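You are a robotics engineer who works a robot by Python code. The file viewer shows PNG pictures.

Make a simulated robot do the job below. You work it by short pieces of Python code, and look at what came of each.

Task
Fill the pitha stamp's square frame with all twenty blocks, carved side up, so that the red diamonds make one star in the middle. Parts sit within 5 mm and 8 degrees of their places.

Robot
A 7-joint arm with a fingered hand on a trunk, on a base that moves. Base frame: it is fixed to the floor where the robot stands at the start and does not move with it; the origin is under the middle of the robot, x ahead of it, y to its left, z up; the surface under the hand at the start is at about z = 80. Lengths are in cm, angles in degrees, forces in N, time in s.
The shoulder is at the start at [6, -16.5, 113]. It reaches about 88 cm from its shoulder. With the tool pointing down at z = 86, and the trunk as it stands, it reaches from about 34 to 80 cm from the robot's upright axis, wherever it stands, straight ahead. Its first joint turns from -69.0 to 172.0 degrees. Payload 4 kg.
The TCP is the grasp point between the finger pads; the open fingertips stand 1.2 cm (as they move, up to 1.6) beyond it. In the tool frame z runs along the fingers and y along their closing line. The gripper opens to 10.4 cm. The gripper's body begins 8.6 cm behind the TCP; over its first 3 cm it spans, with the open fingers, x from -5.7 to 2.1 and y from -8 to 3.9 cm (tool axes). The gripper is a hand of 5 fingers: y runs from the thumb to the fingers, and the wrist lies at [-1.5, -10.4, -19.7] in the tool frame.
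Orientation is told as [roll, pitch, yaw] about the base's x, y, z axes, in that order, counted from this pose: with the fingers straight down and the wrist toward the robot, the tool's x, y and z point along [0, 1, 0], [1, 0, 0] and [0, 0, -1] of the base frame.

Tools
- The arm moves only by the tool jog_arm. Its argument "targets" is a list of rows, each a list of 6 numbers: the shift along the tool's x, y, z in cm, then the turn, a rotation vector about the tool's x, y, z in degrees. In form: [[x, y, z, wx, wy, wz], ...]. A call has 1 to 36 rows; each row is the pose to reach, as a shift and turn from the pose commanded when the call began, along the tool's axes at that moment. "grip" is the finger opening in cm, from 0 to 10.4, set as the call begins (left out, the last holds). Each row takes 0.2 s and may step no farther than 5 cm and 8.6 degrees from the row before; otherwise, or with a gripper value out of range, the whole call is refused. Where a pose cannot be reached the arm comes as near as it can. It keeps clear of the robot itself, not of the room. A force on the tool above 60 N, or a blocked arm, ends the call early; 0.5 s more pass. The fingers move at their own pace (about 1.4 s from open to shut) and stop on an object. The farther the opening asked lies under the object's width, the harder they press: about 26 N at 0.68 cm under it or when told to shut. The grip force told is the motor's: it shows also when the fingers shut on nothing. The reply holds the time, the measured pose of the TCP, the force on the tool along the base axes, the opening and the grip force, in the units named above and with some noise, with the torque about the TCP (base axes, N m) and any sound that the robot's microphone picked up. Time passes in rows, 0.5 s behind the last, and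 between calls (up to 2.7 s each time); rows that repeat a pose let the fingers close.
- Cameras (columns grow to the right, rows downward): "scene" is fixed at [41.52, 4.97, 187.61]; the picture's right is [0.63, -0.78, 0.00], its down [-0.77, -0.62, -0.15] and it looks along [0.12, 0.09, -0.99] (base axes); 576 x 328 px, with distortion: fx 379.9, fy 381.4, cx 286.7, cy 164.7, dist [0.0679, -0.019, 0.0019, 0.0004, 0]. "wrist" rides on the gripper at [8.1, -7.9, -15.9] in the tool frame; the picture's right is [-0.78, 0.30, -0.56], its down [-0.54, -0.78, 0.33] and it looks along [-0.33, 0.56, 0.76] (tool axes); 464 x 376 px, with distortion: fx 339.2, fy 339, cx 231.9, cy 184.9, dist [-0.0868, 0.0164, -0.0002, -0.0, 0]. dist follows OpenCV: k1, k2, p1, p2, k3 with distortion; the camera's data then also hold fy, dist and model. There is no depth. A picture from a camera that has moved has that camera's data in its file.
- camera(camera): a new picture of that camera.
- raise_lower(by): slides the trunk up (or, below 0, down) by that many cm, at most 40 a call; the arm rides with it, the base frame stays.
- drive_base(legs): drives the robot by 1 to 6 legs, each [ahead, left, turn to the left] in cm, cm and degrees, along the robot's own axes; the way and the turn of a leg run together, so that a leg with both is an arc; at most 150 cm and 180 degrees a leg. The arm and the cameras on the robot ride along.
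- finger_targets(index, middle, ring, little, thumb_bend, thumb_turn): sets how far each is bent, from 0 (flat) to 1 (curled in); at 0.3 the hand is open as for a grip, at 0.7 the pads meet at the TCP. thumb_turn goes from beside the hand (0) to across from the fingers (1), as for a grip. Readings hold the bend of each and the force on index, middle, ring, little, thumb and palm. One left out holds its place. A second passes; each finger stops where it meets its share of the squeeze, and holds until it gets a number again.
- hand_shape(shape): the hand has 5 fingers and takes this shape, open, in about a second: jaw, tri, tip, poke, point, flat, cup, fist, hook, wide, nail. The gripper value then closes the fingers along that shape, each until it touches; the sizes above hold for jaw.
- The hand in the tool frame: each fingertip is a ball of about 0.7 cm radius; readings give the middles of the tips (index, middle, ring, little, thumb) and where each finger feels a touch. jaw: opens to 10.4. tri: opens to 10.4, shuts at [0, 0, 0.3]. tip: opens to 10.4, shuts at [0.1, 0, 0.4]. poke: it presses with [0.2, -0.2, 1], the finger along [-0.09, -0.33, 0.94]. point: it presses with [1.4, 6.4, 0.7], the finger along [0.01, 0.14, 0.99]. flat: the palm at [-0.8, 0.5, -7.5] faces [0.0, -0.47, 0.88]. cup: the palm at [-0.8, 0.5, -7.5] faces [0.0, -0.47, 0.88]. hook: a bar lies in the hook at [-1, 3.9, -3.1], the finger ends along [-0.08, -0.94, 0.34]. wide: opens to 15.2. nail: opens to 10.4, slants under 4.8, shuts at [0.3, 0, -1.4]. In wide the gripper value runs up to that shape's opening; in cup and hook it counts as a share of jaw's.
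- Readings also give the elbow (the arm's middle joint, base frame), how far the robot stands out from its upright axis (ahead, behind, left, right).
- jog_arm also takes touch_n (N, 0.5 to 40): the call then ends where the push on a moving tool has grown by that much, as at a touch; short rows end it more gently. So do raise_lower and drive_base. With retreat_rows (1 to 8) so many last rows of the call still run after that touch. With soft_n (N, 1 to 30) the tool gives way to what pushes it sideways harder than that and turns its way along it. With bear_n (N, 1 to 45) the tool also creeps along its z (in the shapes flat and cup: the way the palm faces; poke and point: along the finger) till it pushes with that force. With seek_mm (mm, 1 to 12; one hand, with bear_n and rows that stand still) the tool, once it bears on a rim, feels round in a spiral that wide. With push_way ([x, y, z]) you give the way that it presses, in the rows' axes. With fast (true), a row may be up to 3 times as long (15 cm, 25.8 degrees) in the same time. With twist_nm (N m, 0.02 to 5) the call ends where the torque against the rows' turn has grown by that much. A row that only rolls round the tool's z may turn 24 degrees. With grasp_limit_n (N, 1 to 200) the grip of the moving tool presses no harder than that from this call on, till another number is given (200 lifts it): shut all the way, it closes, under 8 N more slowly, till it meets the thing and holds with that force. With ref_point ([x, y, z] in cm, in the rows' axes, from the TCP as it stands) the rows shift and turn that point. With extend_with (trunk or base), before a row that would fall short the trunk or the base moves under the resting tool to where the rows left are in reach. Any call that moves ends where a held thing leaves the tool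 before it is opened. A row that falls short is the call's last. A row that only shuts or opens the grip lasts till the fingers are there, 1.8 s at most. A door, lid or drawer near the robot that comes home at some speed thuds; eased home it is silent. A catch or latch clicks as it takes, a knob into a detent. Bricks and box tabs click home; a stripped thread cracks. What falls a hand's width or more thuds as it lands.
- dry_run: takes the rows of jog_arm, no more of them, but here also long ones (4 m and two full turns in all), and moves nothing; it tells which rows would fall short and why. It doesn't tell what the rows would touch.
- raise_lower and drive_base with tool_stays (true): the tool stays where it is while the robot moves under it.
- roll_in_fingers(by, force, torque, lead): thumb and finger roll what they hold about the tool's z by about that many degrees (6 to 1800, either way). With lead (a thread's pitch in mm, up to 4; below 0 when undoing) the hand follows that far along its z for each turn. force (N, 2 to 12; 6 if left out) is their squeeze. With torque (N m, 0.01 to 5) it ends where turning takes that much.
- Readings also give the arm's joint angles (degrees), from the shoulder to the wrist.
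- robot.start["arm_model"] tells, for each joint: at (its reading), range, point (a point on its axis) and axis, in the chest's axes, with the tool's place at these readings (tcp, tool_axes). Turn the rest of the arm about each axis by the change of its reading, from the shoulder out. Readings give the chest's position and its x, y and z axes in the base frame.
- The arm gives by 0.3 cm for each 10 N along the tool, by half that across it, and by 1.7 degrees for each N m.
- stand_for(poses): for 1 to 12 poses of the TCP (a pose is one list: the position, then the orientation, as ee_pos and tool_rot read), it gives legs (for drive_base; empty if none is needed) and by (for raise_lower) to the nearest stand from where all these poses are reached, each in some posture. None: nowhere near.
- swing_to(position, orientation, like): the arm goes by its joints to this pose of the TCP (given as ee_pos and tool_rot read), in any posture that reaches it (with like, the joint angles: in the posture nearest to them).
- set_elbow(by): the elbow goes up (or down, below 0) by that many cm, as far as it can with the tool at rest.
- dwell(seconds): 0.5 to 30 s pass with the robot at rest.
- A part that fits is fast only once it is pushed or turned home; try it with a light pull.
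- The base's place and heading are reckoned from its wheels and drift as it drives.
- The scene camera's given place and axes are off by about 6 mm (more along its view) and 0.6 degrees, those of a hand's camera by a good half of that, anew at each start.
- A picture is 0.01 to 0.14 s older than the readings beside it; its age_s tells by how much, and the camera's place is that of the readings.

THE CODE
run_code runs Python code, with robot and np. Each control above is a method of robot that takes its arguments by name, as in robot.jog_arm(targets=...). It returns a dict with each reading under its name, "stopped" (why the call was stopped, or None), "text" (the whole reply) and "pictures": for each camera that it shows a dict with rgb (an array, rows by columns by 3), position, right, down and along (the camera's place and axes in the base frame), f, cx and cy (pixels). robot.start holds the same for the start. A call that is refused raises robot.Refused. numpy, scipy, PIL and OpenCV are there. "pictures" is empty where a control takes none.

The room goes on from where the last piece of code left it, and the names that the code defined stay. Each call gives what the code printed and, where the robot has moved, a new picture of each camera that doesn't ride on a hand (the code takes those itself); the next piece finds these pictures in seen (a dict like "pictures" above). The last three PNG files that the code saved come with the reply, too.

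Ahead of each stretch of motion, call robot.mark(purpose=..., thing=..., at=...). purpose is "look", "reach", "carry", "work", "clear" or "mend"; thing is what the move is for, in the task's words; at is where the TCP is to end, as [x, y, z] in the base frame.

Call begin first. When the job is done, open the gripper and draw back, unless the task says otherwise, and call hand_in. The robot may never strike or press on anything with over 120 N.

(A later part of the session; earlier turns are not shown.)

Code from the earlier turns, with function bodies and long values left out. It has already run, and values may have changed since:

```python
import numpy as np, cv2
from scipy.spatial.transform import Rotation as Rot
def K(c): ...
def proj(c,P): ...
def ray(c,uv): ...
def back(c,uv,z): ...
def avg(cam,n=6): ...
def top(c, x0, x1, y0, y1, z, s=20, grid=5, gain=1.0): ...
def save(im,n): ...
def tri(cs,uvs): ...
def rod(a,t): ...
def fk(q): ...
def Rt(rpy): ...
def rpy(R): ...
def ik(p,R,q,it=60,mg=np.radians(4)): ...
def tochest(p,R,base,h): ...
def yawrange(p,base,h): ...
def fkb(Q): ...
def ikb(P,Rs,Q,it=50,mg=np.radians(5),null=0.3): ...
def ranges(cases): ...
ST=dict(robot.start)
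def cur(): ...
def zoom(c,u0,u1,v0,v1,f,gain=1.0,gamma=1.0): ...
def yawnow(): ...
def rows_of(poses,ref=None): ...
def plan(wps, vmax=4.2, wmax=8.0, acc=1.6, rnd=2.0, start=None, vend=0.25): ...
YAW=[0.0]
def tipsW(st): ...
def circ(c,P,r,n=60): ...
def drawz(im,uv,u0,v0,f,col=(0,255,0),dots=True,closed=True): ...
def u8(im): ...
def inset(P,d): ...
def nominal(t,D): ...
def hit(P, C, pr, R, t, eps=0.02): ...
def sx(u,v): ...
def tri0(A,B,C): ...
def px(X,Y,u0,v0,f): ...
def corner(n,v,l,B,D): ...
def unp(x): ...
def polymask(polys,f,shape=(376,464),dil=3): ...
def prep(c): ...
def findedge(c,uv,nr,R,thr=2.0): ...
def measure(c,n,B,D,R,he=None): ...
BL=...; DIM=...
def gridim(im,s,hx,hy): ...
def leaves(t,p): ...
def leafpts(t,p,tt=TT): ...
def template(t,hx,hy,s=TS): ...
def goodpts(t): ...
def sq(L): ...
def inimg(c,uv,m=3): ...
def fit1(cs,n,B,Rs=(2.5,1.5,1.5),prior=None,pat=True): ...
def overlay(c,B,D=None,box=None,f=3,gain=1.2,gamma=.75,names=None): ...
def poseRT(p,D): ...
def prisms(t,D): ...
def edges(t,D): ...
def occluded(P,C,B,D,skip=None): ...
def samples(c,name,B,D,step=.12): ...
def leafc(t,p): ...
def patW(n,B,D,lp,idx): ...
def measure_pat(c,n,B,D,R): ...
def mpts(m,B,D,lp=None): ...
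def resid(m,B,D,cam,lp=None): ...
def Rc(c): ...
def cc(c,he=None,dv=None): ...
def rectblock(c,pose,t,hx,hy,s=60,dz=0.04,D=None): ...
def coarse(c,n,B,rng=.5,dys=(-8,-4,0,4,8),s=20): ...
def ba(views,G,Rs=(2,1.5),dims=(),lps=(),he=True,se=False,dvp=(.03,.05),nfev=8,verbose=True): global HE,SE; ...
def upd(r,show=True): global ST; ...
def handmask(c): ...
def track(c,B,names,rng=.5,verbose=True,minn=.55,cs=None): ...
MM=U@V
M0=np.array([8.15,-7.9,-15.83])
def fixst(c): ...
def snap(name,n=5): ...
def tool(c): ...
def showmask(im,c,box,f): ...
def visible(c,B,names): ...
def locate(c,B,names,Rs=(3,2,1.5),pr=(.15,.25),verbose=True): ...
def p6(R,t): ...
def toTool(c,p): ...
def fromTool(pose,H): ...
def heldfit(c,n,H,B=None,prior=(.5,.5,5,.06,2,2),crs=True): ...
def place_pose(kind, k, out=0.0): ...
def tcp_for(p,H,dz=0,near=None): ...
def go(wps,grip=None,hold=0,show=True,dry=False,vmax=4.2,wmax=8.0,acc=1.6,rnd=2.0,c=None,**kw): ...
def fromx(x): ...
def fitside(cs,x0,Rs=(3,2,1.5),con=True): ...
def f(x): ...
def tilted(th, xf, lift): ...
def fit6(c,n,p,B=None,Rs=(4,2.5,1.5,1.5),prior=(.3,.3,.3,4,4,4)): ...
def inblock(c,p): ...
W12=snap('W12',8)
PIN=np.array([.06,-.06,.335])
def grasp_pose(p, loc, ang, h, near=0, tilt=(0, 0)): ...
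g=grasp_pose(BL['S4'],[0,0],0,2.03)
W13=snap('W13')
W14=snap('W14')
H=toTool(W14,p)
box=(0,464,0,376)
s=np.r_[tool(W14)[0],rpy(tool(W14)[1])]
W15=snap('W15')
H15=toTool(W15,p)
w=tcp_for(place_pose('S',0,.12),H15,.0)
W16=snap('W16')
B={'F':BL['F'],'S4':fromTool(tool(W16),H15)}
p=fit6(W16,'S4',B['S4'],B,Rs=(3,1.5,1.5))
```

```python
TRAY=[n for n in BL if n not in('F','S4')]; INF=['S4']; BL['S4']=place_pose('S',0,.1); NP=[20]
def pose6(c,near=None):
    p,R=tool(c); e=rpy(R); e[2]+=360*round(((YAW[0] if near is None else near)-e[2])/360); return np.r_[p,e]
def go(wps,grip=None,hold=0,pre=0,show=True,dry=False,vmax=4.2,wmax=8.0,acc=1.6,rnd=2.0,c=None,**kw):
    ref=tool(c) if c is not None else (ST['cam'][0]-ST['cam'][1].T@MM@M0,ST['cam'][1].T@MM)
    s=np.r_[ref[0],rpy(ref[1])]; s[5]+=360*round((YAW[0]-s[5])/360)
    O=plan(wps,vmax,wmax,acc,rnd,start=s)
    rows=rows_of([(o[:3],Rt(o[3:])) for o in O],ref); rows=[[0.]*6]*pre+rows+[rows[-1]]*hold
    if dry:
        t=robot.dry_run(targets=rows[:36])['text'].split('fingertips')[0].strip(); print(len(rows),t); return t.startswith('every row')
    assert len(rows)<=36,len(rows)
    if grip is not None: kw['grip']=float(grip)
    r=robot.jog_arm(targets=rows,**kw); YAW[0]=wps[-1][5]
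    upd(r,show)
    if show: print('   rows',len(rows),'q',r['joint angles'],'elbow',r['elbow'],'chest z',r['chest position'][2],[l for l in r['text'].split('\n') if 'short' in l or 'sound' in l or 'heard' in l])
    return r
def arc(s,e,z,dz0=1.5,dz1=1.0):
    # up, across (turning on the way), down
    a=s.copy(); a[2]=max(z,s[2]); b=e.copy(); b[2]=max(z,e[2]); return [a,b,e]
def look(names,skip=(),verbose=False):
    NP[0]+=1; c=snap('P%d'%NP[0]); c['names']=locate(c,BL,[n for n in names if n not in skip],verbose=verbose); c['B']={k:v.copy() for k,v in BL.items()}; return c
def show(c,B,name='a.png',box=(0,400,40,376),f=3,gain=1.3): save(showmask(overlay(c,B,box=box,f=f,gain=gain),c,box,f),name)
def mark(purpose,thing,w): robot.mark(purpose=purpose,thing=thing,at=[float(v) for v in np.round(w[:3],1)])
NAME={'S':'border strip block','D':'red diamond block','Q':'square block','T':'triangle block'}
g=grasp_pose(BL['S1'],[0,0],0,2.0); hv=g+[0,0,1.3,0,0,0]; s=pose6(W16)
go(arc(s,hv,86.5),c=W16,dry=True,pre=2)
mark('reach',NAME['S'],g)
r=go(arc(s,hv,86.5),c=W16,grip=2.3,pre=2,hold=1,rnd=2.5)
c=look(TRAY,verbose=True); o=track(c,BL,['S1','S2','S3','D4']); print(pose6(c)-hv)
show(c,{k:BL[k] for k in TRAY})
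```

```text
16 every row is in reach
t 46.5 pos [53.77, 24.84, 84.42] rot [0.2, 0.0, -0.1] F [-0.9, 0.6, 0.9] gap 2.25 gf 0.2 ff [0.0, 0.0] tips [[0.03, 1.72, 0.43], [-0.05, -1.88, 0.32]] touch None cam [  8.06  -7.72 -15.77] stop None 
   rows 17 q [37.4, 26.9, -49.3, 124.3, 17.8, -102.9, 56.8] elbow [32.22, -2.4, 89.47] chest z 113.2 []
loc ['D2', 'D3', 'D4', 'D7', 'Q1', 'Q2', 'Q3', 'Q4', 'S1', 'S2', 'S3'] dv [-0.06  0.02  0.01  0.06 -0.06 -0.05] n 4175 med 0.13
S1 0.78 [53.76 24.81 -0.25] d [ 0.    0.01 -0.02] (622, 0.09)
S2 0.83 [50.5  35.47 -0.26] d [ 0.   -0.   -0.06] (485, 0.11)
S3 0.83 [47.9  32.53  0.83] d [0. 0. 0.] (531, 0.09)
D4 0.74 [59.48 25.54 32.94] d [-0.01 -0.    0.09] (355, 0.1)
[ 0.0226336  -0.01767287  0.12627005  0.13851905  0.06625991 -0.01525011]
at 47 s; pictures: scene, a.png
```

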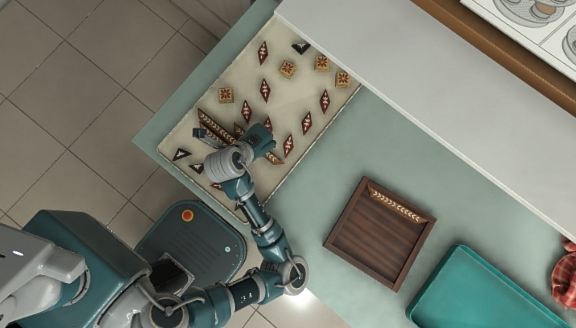

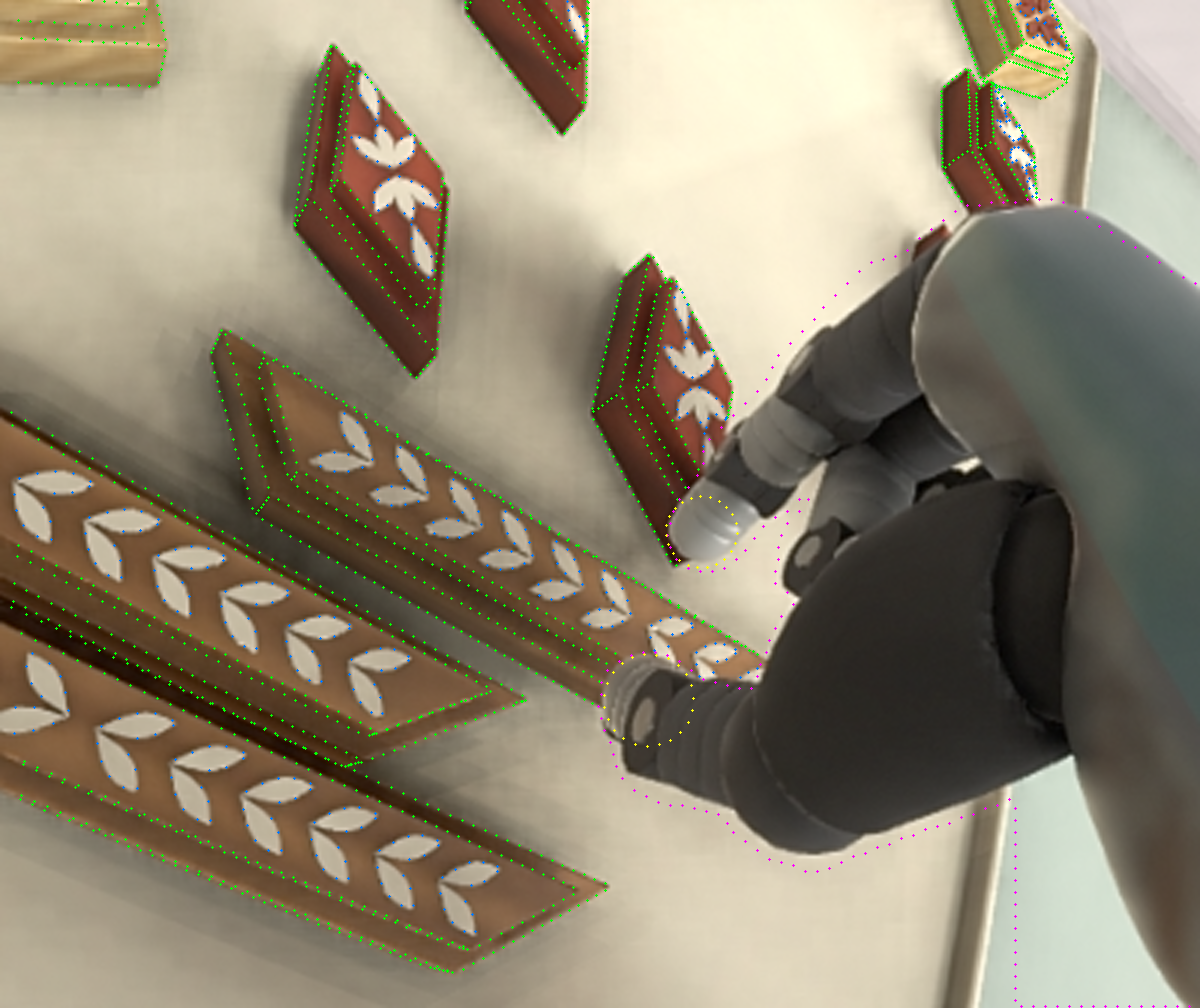

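```python
r=upd(robot.set_elbow(by=20)); print(r['elbow'],r['joint angles'])
c=look(TRAY); print(pose6(c)-hv)
def grasp(n,g,c,force=3.5,names=None):
    r=go([g],c=c,hold=1,show=False)
    c1=look(TRAY,skip=[n]); print('before closing',inblock(c1,BL[n]).tolist(),'ff',[r['finger forces'][i] for i in(0,4)],'err',(pose6(c1)-g).round(2))
    return c1
def close(n,force=3.5):
    r=upd(robot.jog_arm(targets=[[0]*6]*2,grip=0,grasp_limit_n=force))
    c=look(TRAY,skip=[n]); o=track(c,BL,[n]); Bv={k:BL[k] for k in TRAY}
    p=fit6(c,n,o[n],Bv,Rs=(1.5,1.5),prior=(.3,.3,.05,2,2,2)); H=toTool(c,p); print('tips in block',inblock(c,p).tolist(),'H',H[1].round(3)); Bv[n]=p; show(c,Bv)
    return c,H
c=grasp('S1',g,c)
c,H=close('S1')
s=pose6(c)
for k,near in((1,97),(3,-83)):
    w=tcp_for(place_pose('S',k,-.03),H,1.75,near); print(w.round(2)); go(arc(s,w,87.3),c=c,dry=True,rnd=2.5)
```

```text
t 48.4 pos [53.79, 24.89, 84.47] rot [0.3, 0.0, -0.1] F [-1.4, 0.5, 0.6] gap 2.25 gf 0.2 ff [0.0, 0.0] tips [[0.03, 1.72, 0.43], [-0.05, -1.88, 0.32]] touch None cam [  8.07  -7.79 -15.79] stop None 
[39.56, -8.0, 108.67] [81.2, 38.3, -98.0, 124.2, 39.2, -82.7, 92.4]
[ 0.04236082  0.02829774  0.16968105  0.2089602   0.00518443 -0.00179406]
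before closing [[1.7, -0.01, 1.99], [-1.9, -0.09, 2.1]] ff [0.1, 0.0] err [-0.08  0.02  0.09  0.21  0.03  0.04]
t 50.9 pos [53.82, 24.84, 83.03] rot [0.3, 0.0, -0.1] F [0.8, -0.3, 0.2] gap 1.29 gf 3.4 ff [3.9, 3.5] tips [[0.11, 1.18, 0.37], [-0.02, -1.36, 0.34]] touch [[0.09, 0.76, 0.49], None, None, None, [0.06, -0.79, 0.34]] cam [  8.05  -8.05 -15.7 ] stop None 
S1 0.79 [53.74 24.82  0.21] d [-0.01  0.02  0.44] (575, 0.11)
fit6 S1 [-0.04  0.    0.02  0.13  1.06  0.07] 578 0.08
tips in block [[1.23, 0.01, 2.01], [-1.31, -0.09, 2.0]] H [ 0.083 -0.086  2.36 ]
[ 5.531e+01 -8.620e+00  8.528e+01  8.000e-02 -1.030e+00  9.700e+01]
16 every row is in reach
[ 5.732e+01 -2.526e+01  8.528e+01  8.000e-02 -1.030e+00 -8.300e+01]
16 every row is in reach
at 51 s; pictures: scene, a.png
```

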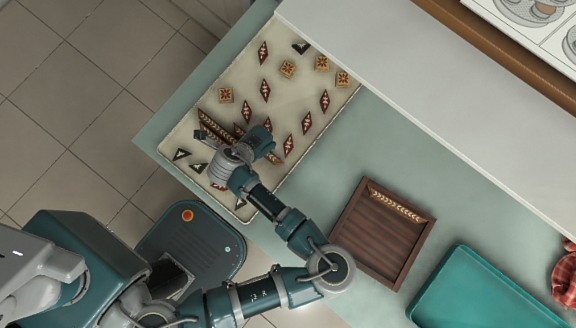

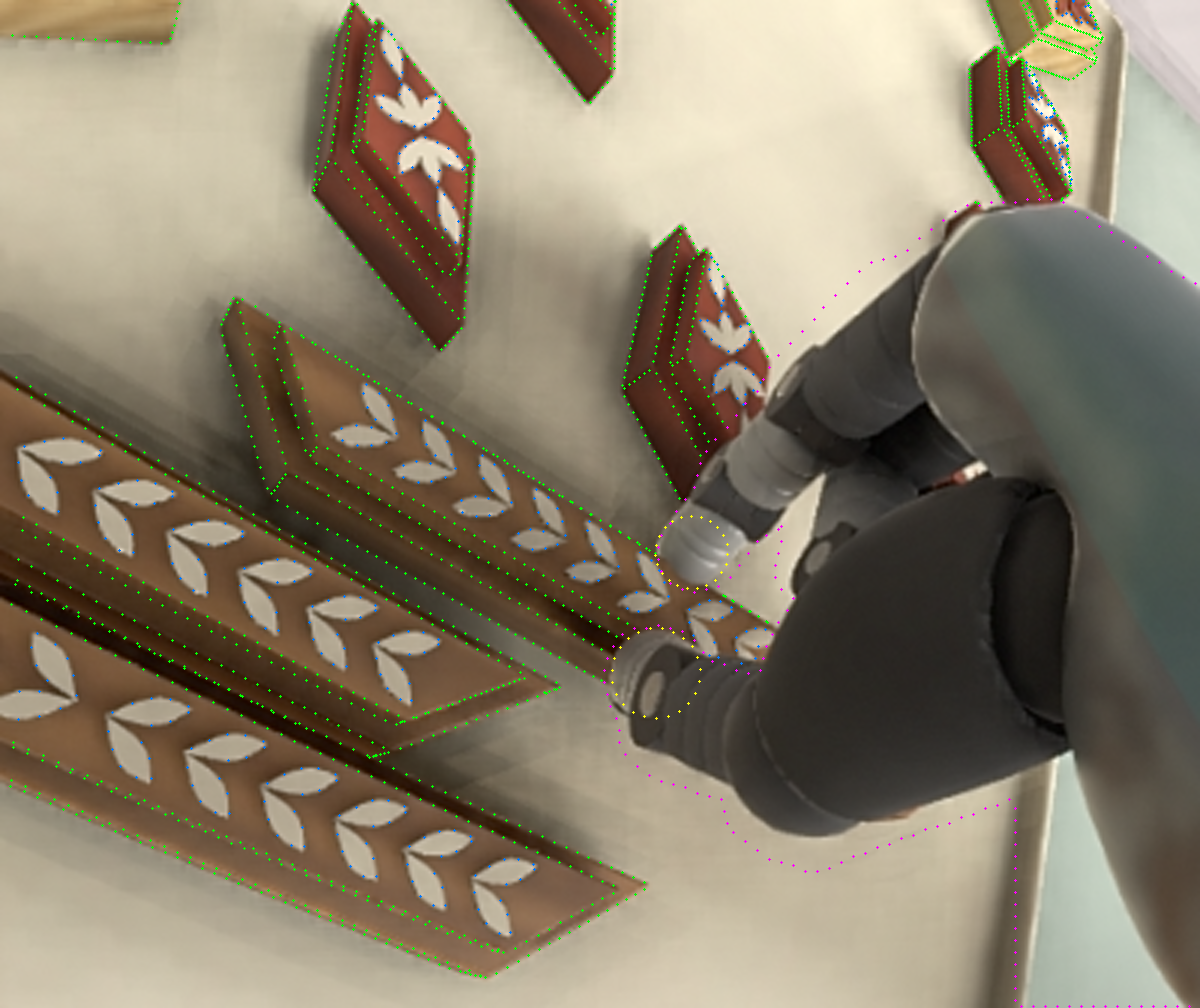

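```python
def carry(n,c,H,tg,near,dz=1.75,z=None,force=None,rnd=2.5,**kw):
    s=pose6(c); w=tcp_for(tg,H,dz,near); mark('carry',NAME[n[0]],tcp_for(tg,H,0,near))
    if force: kw['grasp_limit_n']=force
    r=go(arc(s,w,z or s[2]+4.0),c=c,hold=1,rnd=rnd,**kw); TRAY.remove(n) if n in TRAY else None
    return inframe(n,H,w)
def inframe(n,H,w=None,box=(0,400,40,376),f=3):
    NP[0]+=1; c=snap('P%d'%NP[0],8); B={k:BL[k] for k in ['F']+INF}; B[n]=fromTool(tool(c),H)
    c['names']=locate(c,B,['F']+INF); B[n]=fromTool(tool(c),H); sc,p=coarse(c,n,B,.3,dys=(-6,-3,0,3,6)); B[n]=p if sc>.5 else B[n]
    p=fit6(c,n,B[n],B,Rs=(3,2,1.5,1.5),prior=(.3,.3,.15,4,4,4)); H2=toTool(c,p); B[n]=p; c['B']={k:v.copy() for k,v in B.items()}; c['held']=n
    print('score',round(sc,2),'pose',inF(p),'tips',inblock(c,p).tolist(),'slip',(H2[1]-H[1]).round(3),np.degrees(Rot.from_matrix(H2[0]@H[0].T).as_rotvec()).round(1))
    if w is not None: print('arm err',(pose6(c)-w).round(2))
    show(c,B,box=box,f=f); return c,H2
def inF(p):
    Rf,tf=poseRT(BL['F'],DIM); R,t=poseRT(np.array(p),DIM); return p6(Rf.T@R,Rf.T@(t-tf)).round(2).tolist()
c,H=carry('S1',c,H,place_pose('S',1,-.03)+[-.08,0,0],97,force=2.6)
print(track(c,c['B'],['S4']))
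```

```text
t 54.6 pos [55.02, -8.72, 85.22] rot [0.1, -0.9, 96.9] F [1.2, 0.0, -1.5] gap 0.86 gf 3.0 ff [2.8, 2.8] tips [[0.0, 1.37, 0.4], [0.01, -1.36, 0.43]] touch [[-0.1, 0.8, 0.43], None, None, None, [-0.03, -0.84, 0.4]] cam [  8.09  -7.89 -15.87] stop None 
   rows 17 q [83.0, 68.7, -94.1, 73.7, 128.5, -82.6, -98.1] elbow [26.18, -19.3, 111.33] chest z 112.96 []
loc ['F'] dv [ 0.01 -0.01 -0.    0.   -0.02  0.04] n 145 med 0.08
fit6 S1 [ 0.09  0.14 -0.12  1.8  -0.72 -0.05] 584 0.12
score 0.73 pose [-0.19, 8.32, 89.98, 1.6, -0.96, -1.45] tips [[1.4, -0.08, 2.06], [-1.33, -0.05, 2.07]] slip [-0.054  0.077  0.121] [-1.7 -0.9  0. ]
arm err [-0.15 -0.12 -0.03 -0.02  0.24  0.02]
S4 0.81 [ 64.67 -15.84   7.42] d [-0.04 -0.   -0.05] (174, 0.21)
{'S4': array([ 64.67096594, -15.83899804,   7.4243756 ])}
at 55 s; pictures: scene, a.png
```

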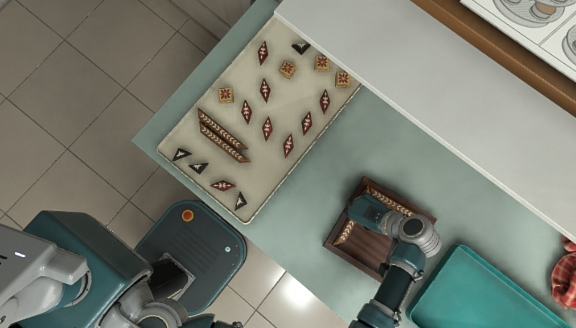

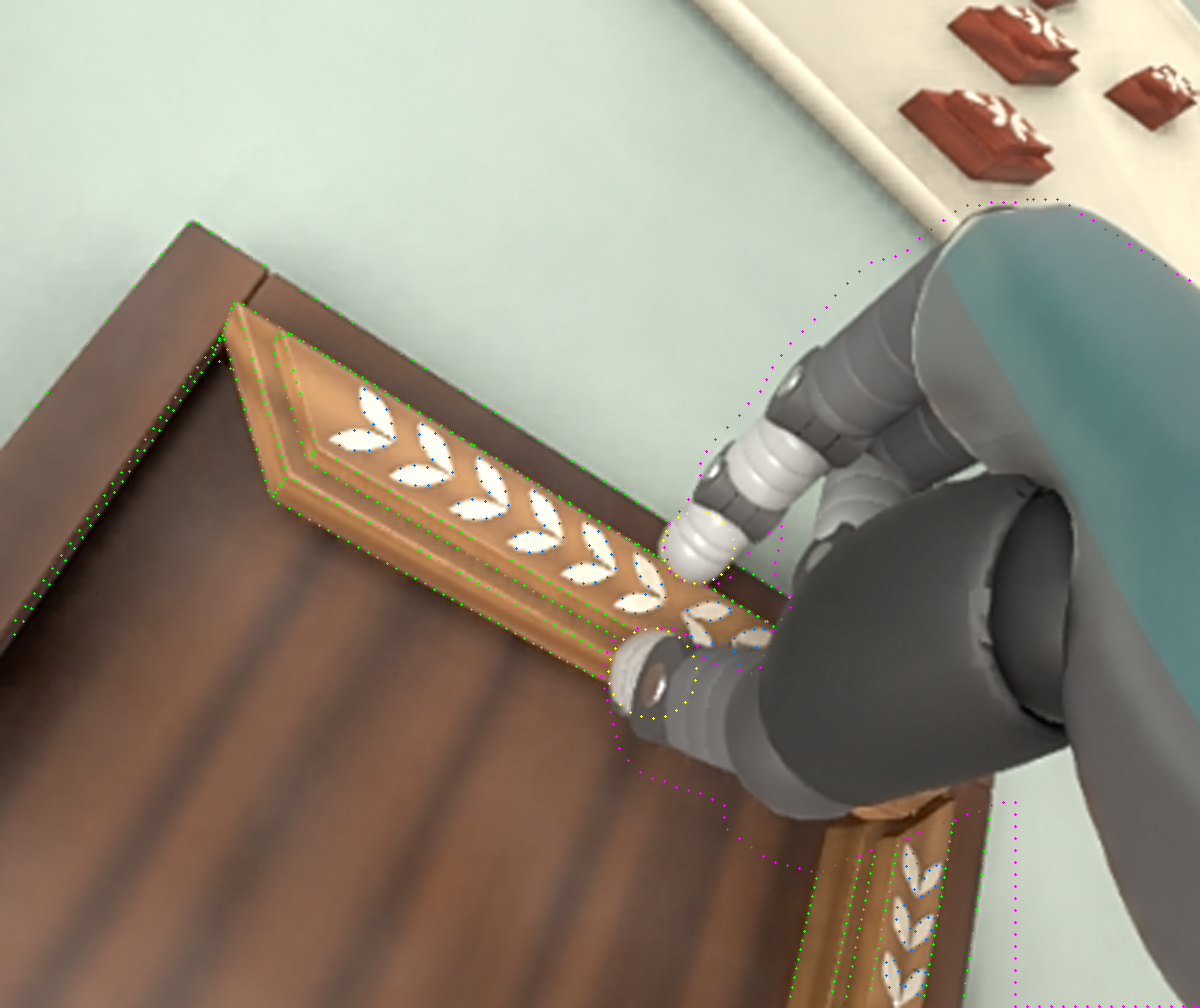

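```python
def offF(p,dx=0,dy=0,da=0):
    a=np.radians(BL['F'][2]); return np.array(p)+[dx*np.cos(a)-dy*np.sin(a),dx*np.sin(a)+dy*np.cos(a),da]
t0=offF(place_pose('S',1,-.03),-.02); t1=offF(place_pose('S',1,.13),0)
r=go([tcp_for(t0,H,1.45),tcp_for(t0,H,.35),tcp_for(t1,H,.02)],c=c,rnd=.3,vmax=1.0,acc=.6,hold=1)
c,H=inframe('S1',H,tcp_for(t1,H,.02)); print(inF(t1))
```

```text
t 55.6 pos [55.38, -8.32, 84.0] rot [1.1, 0.4, 96.9] F [-0.2, -2.0, 5.8] gap 0.88 gf 2.3 ff [5.9, 5.2] tips [[0.11, 1.0, 0.34], [-0.02, -1.5, 0.44]] touch [[-0.03, 0.85, 0.79], None, None, None, [-0.03, -1.1, 0.39]] cam [  8.12  -7.94 -15.81] stop None 
   rows 4 q [81.9, 67.1, -94.3, 72.8, 127.2, -81.6, -97.6] elbow [26.87, -19.15, 110.91] chest z 113.03 []
loc ['F', 'S4'] dv [-0.03 -0.04 -0.02 -0.08 -0.05  0.17] n 312 med 0.17
fit6 S1 [ 0.1  -0.04  0.14  1.54 -2.55 -1.43] 575 0.12
score 0.71 pose [0.24, 8.42, 90.6, 0.46, -2.81, -1.19] tips [[1.17, 0.02, 1.97], [-1.33, -0.06, 1.94]] slip [-0.09  -0.098 -0.143] [-1.2 -2.7 -0.6]
arm err [ 0.14  0.03  0.3  -0.05 -0.06  0.  ]
[0.0, 8.5, 90.0, 0.0, 0.0, 0.0]
at 56 s; pictures: scene, a.png
```

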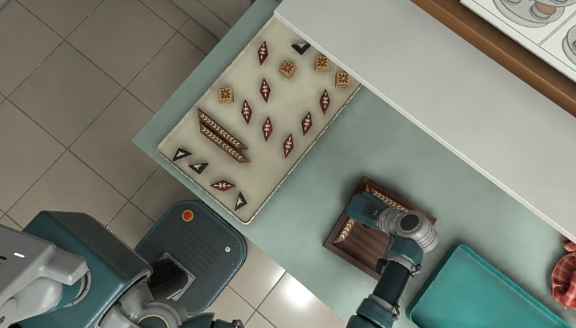

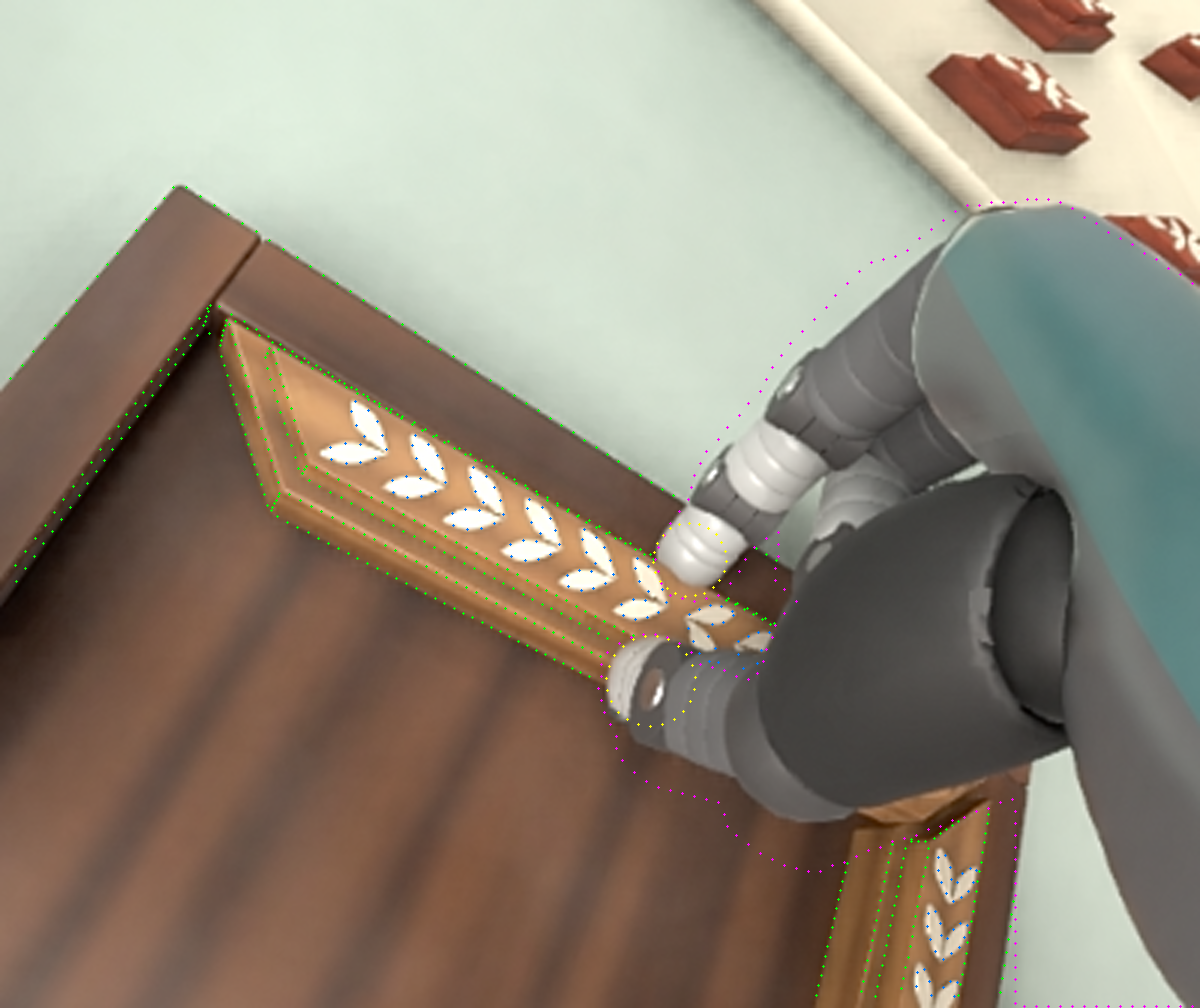

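```python
s=pose6(c); a=np.radians(BL['F'][2]); ex=np.array([np.cos(a),np.sin(a),0,0,0,0]); ey=np.array([-np.sin(a),np.cos(a),0,0,0,0]); ez=np.array([0,0,1.,0,0,0])
r=go([s-ex*.1+ez*.2,s-ex*.2+ez*.2,s-ex*.2+ez*.02],c=c,rnd=.05,vmax=.2,acc=.5,hold=1)
c,H=inframe('S1',H)
```

```text
t 56.4 pos [55.31, -8.24, 84.04] rot [1.1, 0.5, 96.9] F [1.5, -2.0, 3.8] gap 0.87 gf 2.0 ff [3.8, 4.3] tips [[0.15, 1.19, 0.31], [-0.02, -1.5, 0.44]] touch [[-0.02, 0.69, 0.69], None, None, None, [0.03, -1.08, 0.51]] cam [  8.22  -7.84 -15.75] stop None 
   rows 4 q [81.9, 67.5, -94.2, 73.4, 127.1, -81.5, -97.3] elbow [26.78, -19.26, 110.91] chest z 113.06 []
loc ['F', 'S4'] dv [ 0.02 -0.18 -0.02 -0.07 -0.04  0.15] n 316 med 0.18
fit6 S1 [-0.01 -0.07  0.01 -0.58 -0.1  -0.47] 577 0.12
score 0.73 pose [0.16, 8.46, 90.11, 0.46, -2.87, -0.6] tips [[1.36, 0.1, 2.01], [-1.33, -0.04, 1.92]] slip [-0.032 -0.021 -0.006] [ 0.6 -0.   0.5]
at 56 s; pictures: scene, a.png
```

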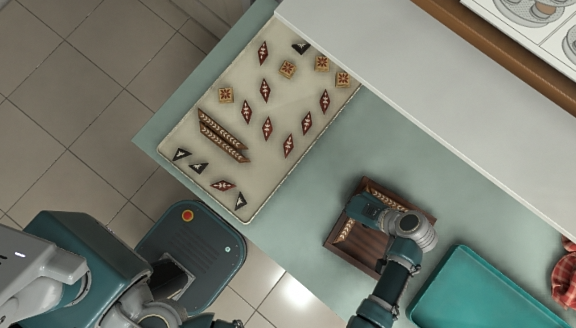

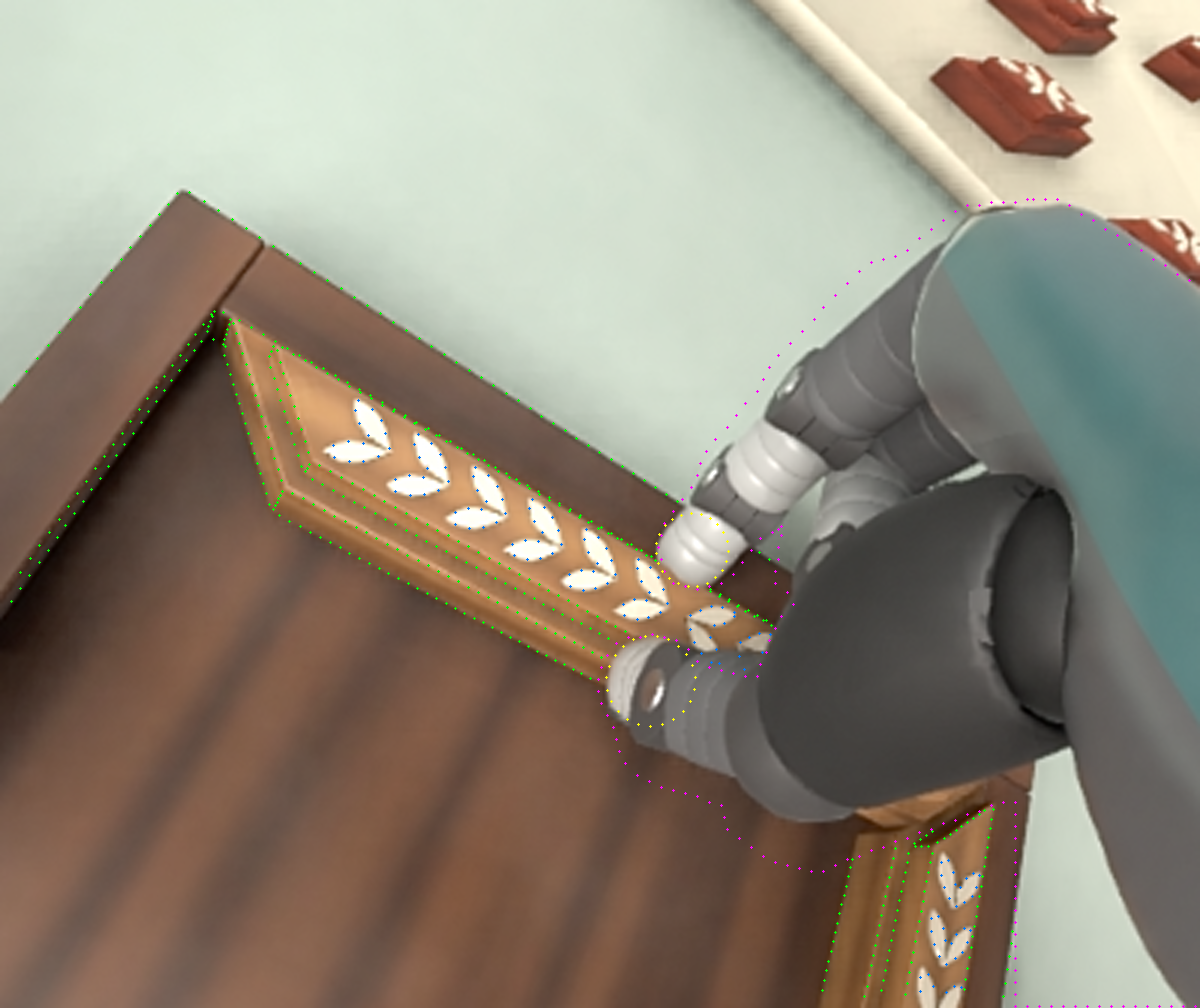

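```python
save(zoom(c,260,360,270,340,12,1.4,.7),'b.png')
s=pose6(c)
r=go([s+ez*.4,s+ez*.4-ex*.02],c=c,rnd=.05,hold=1)
c,H=inframe('S1',H)
```

```text
t 57.2 pos [55.14, -8.45, 84.09] rot [1.1, 0.5, 96.9] F [0.4, -0.4, -1.1] gap 0.83 gf 2.2 ff [2.6, 3.1] tips [[0.15, 1.19, 0.31], [-0.02, -1.5, 0.44]] touch [[0.05, 0.66, 0.4], None, None, None, [0.01, -0.87, 0.36]] cam [  8.07  -7.75 -15.83] stop None 
   rows 2 q [82.0, 67.8, -94.1, 73.8, 127.0, -81.6, -97.0] elbow [26.65, -19.25, 110.79] chest z 113.05 []
loc ['F', 'S4'] dv [-0.07 -0.06 -0.   -0.07 -0.02  0.2 ] n 320 med 0.15
fit6 S1 [ 0.04 -0.09 -0.06 -2.73 -0.19 -0.06] 584 0.11
score 0.73 pose [0.0, 8.43, 90.03, 0.52, -2.6, 2.16] tips [[1.31, 0.07, 2.13], [-1.38, -0.06, 1.92]] slip [ 0.024 -0.042  0.065] [2.7 0.1 0.1]
at 57 s; pictures: scene, b.png, a.png
```

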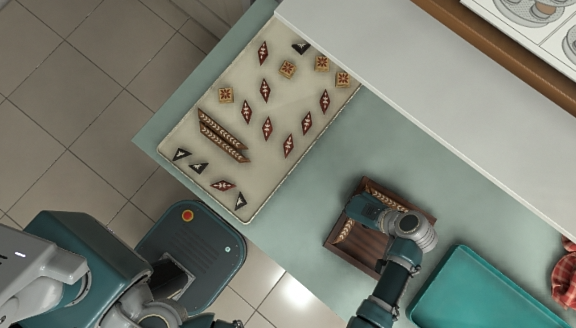

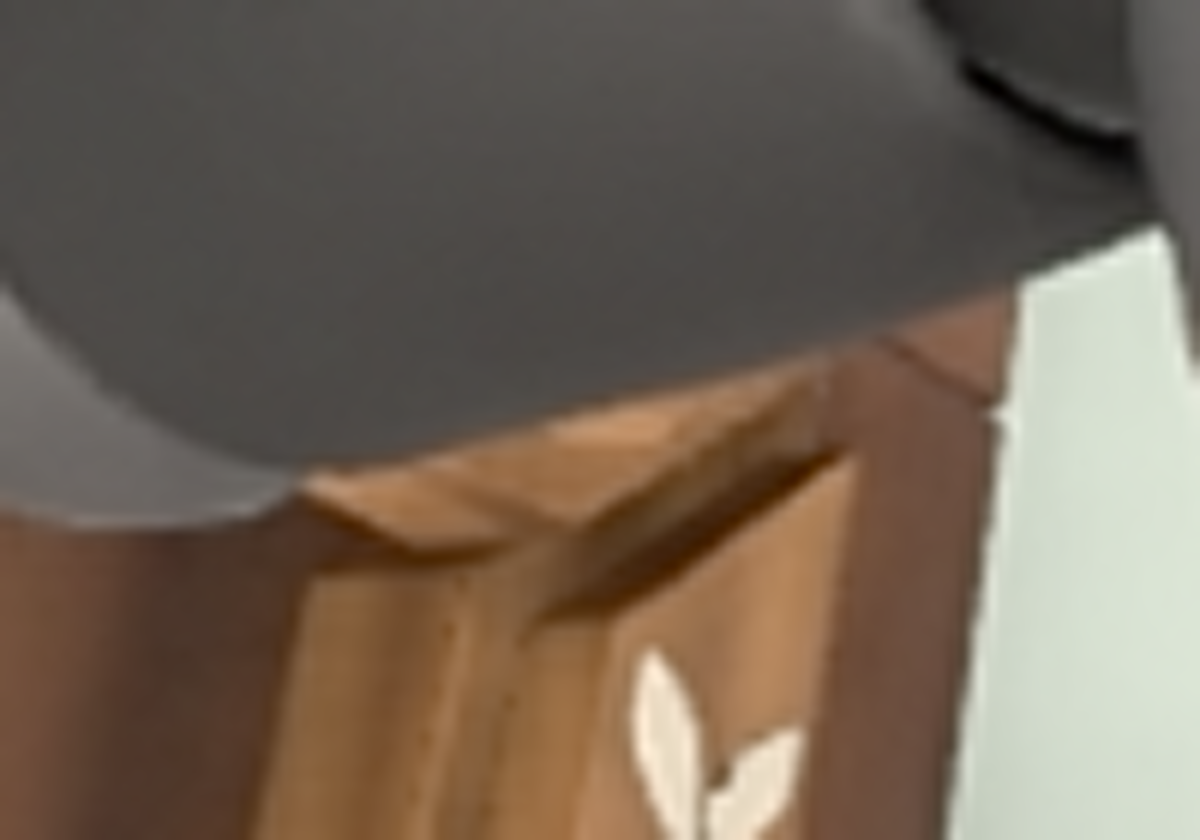

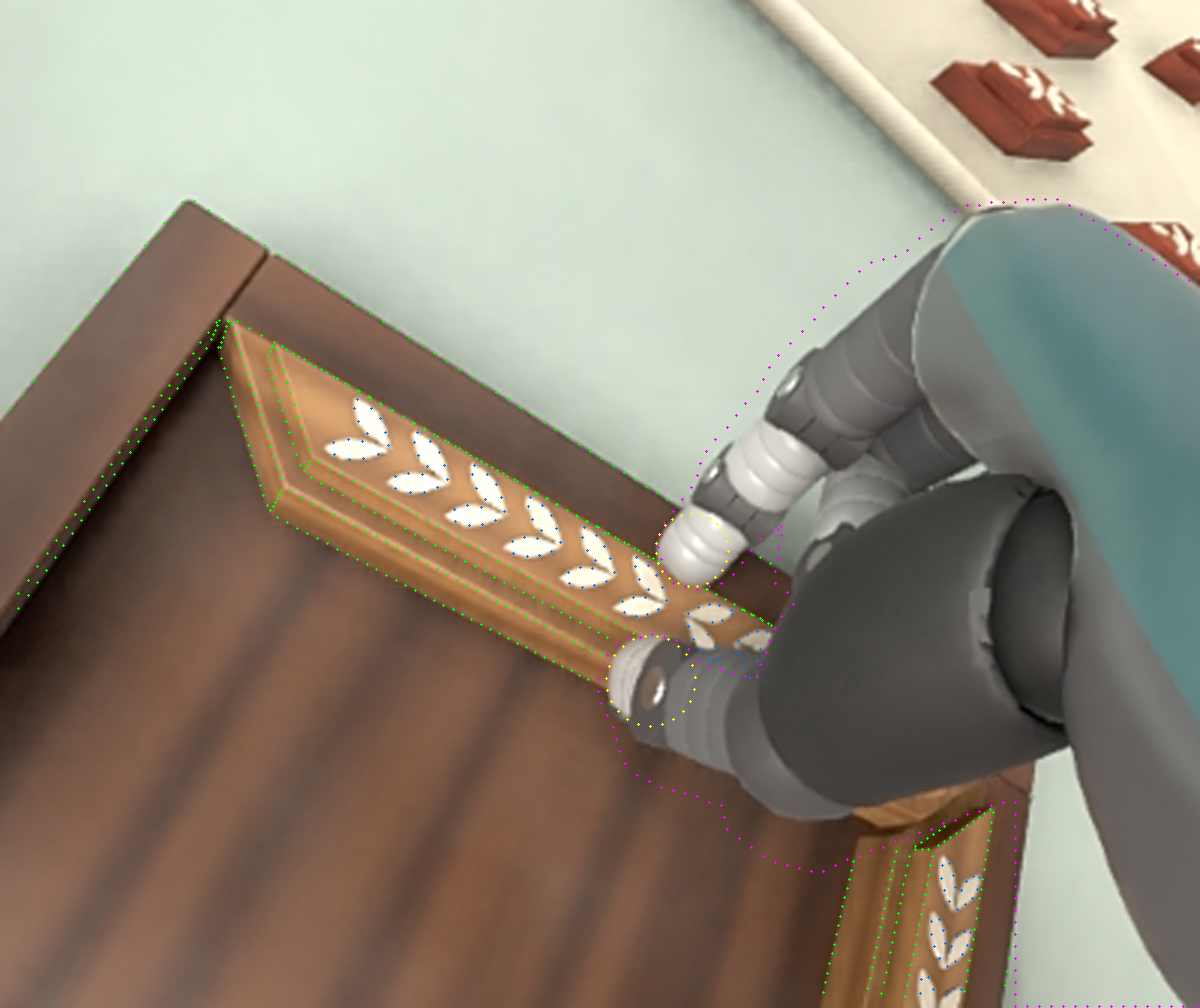

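```python
s=pose6(c)
r=go([s-ez*.5],c=c,vmax=.3,hold=1)
c,H=inframe('S1',H)
```

```text
t 57.9 pos [54.98, -8.41, 83.71] rot [1.1, 0.5, 96.9] F [-0.2, -0.4, 0.8] gap 0.83 gf 2.1 ff [2.6, 3.1] tips [[0.15, 1.19, 0.31], [-0.02, -1.5, 0.44]] touch [[0.09, 0.72, 0.47], None, None, None, [0.0, -0.96, 0.31]] cam [  8.03  -7.77 -15.8 ] stop None 
   rows 3 q [83.5, 67.6, -97.1, 73.6, 128.1, -80.6, -98.0] elbow [26.99, -19.06, 111.03] chest z 113.06 []
loc ['F', 'S4'] dv [ 0.05 -0.15  0.01 -0.08 -0.05  0.23] n 326 med 0.16
fit6 S1 [-0.12  0.02  0.    0.52  2.13  0.86] 585 0.11
score 0.74 pose [-0.08, 8.43, 90.0, 0.13, -0.55, 1.34] tips [[1.3, 0.09, 2.11], [-1.39, -0.06, 1.94]] slip [ 0.062  0.034 -0.002] [-0.8  2.1  0.1]
at 58 s; pictures: scene, a.png
```

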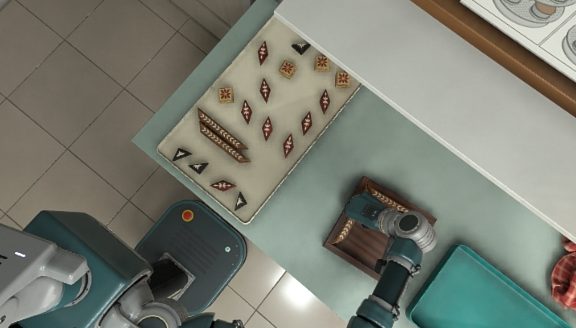

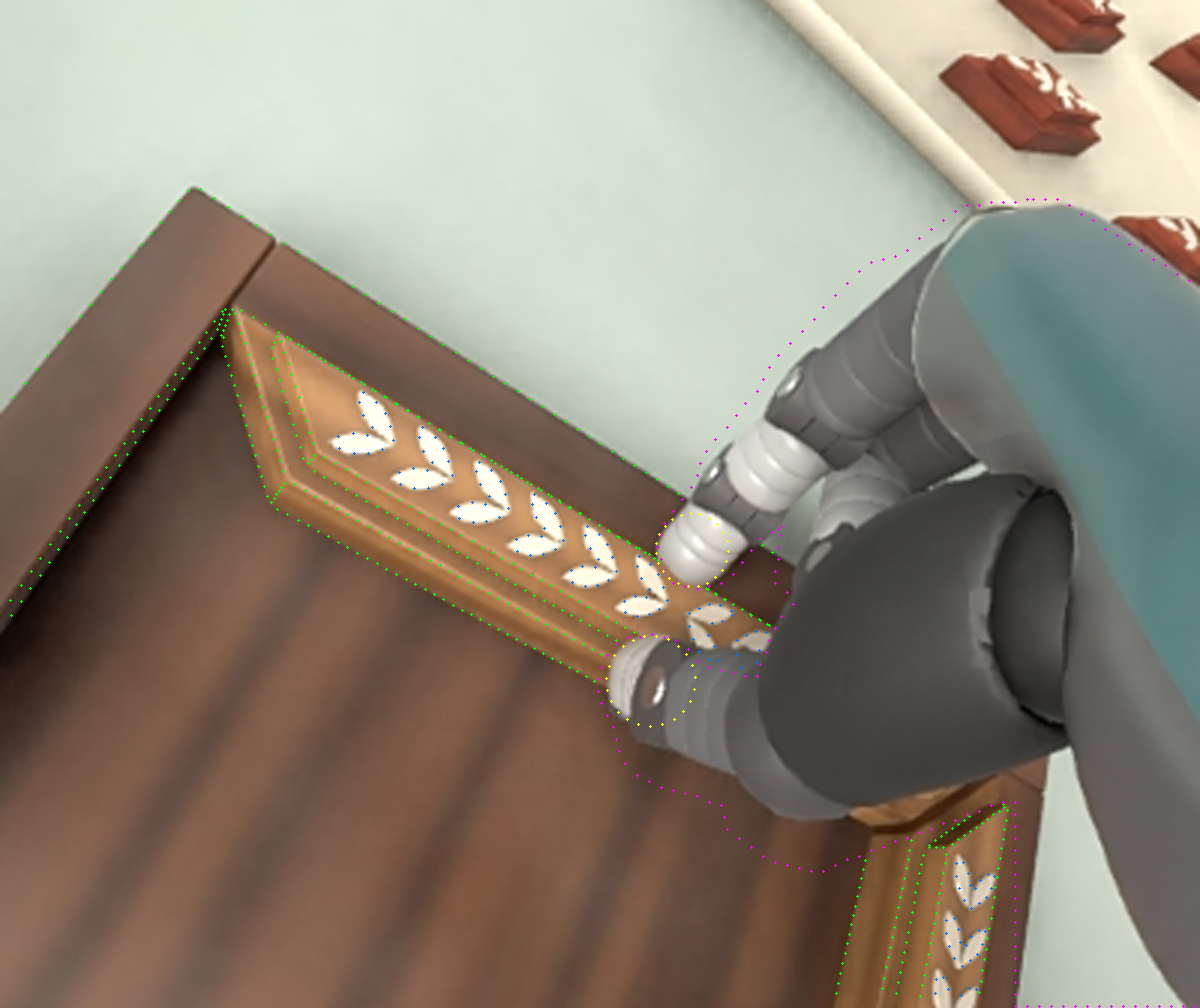

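```python
def seat(n,c):
    p=c['B'][n]; BL[n]=np.array(p[:3]); INF.append(n)
seat('S1',c); FV=[c]
x,y,a=BL['S3']; d=np.array([x-1.72,y-.04,DIM['z0']+2.045+.7+.42,0,0,a]); hv=d+[0,0,.5,0,0,0]
mark('reach',NAME['S'],d)
r=go(arc(pose6(c),hv,86.3),c=c,grip=2.3,pre=2,hold=1,rnd=2.5)
c=look(TRAY,verbose=True); o=track(c,BL,['S2','S3']); print(pose6(c)-hv,inblock(c,BL['S3']))
show(c,{k:BL[k] for k in TRAY})
S3p=avg('scene',8); o=track(S3p,BL,['F','S4','S1']); save(overlay(S3p,{k:BL[k] for k in ['F']+INF},box=(315,450,165,300),f=7,gain=1.4),'b.png')
```

```text
t 62.8 pos [46.22, 32.53, 84.27] rot [0.0, -0.1, 0.8] F [-0.2, -0.3, -0.1] gap 2.27 gf 0.1 ff [0.0, 0.0] tips [[-0.01, 1.93, 0.39], [-0.05, -1.87, 0.33]] touch None cam [  8.2   -7.91 -15.6 ] stop None 
   rows 19 q [77.7, 22.8, -98.0, 129.4, 37.4, -98.3, 105.1] elbow [43.48, 0.1, 105.88] chest z 112.92 []
loc ['D2', 'D3', 'D6', 'D7', 'Q1', 'Q2', 'Q3', 'Q4', 'T1', 'T2', 'S2', 'S3'] dv [ 0.09 -0.04  0.05  0.07 -0.18  0.01] n 4427 med 0.16
S2 0.7 [50.49 35.47 -0.29] d [-0.01 -0.   -0.09] (589, 0.09)
S3 0.81 [47.9  32.52  0.87] d [ 0.   -0.    0.04] (622, 0.16)
[ 0.07611646  0.0254119  -0.19625969 -0.01516277 -0.1039155  -0.04718272] [[ 0.29 -0.    3.08]
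 [-3.51 -0.04  3.14]]
F 1 [ 56.29 -16.91   7.41] d [-0.03  0.03 -0.06] (739, 0.06)
S4 0.9 [ 64.68 -15.9    7.47] d [-0.03 -0.06 -0.01] (727, 0.18)
S1 0.88 [55.13 -8.61 97.45] d [-0.01 -0.02 -0.02] (675, 0.17)
at 63 s; pictures: scene, a.png, b.png
```

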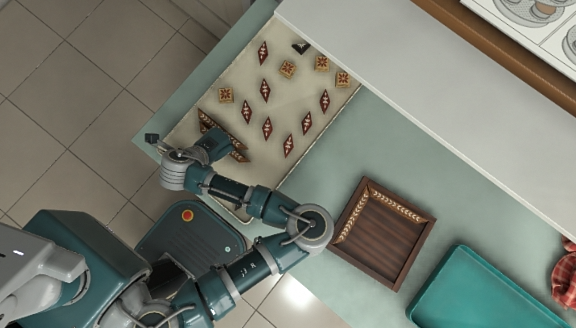

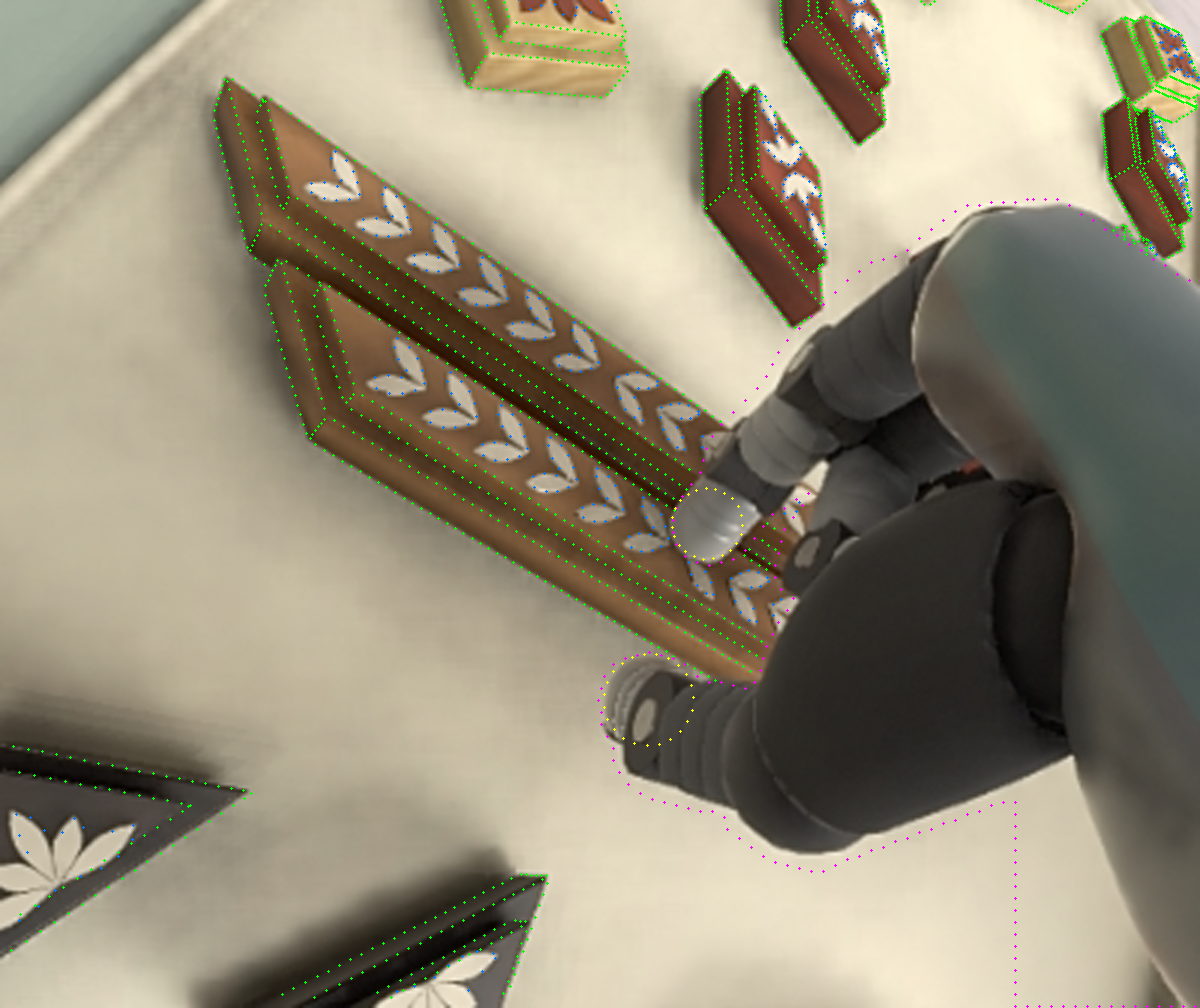

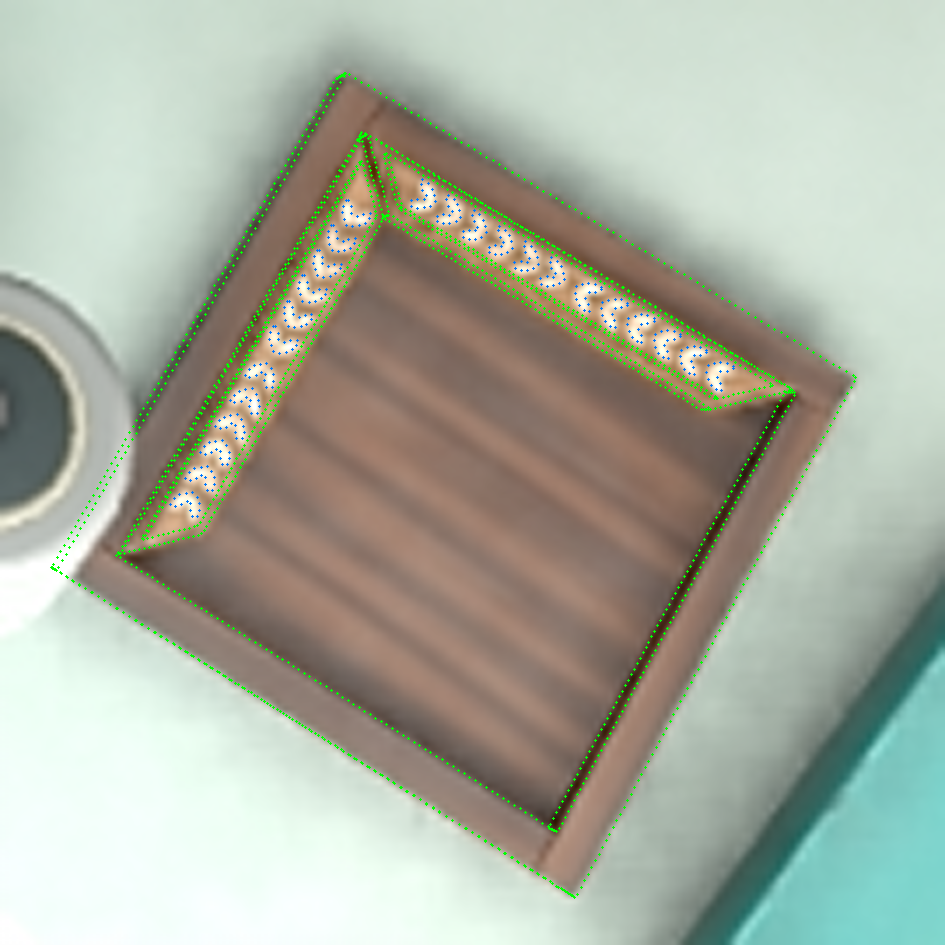

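```python
s=pose6(c); X=np.array([1.,0,0,0,0,0])
mark('work',NAME['S'],s-X*1.2-ez*.5)
r=go([s+X*.25-ez*.25,s+X*.25-ez*.5,s-X*1.25-ez*.5],c=c,rnd=.15,vmax=.5,acc=.5,hold=1)
c=look(TRAY,skip=['S3']); B=dict(BL); B['S3']=BL['S3']-[.9,0,0]; o=track(c,B,['S3'],rng=.9); BL.update(o); track(c,BL,['S2']); print(inblock(c,BL['S3']))
show(c,{k:BL[k] for k in TRAY})
```

```text
t 64.4 pos [44.98, 32.57, 83.96] rot [0.0, -0.3, 0.9] F [1.0, -0.3, 3.6] gap 2.33 gf 0.1 ff [3.9, 0.0] tips [[-0.01, 1.93, 0.39], [-0.05, -1.87, 0.33]] touch [[0.23, 2.09, 1.21], None, None, None, None] cam [  8.08  -7.89 -15.88] stop None 
   rows 6 q [77.4, 22.2, -99.0, 131.0, 36.6, -99.6, 107.0] elbow [43.45, 0.51, 105.72] chest z 113.1 []
S3 0.79 [46.7  32.44  3.11] d [-0.29 -0.09  2.28] (624, 0.14)
S2 0.68 [50.5  35.47 -0.28] d [-0.   -0.01 -0.08] (658, 0.11)
[[ 0.33  0.05  2.96]
 [-3.47  0.16  3.  ]]
at 64 s; pictures: scene, a.png
```

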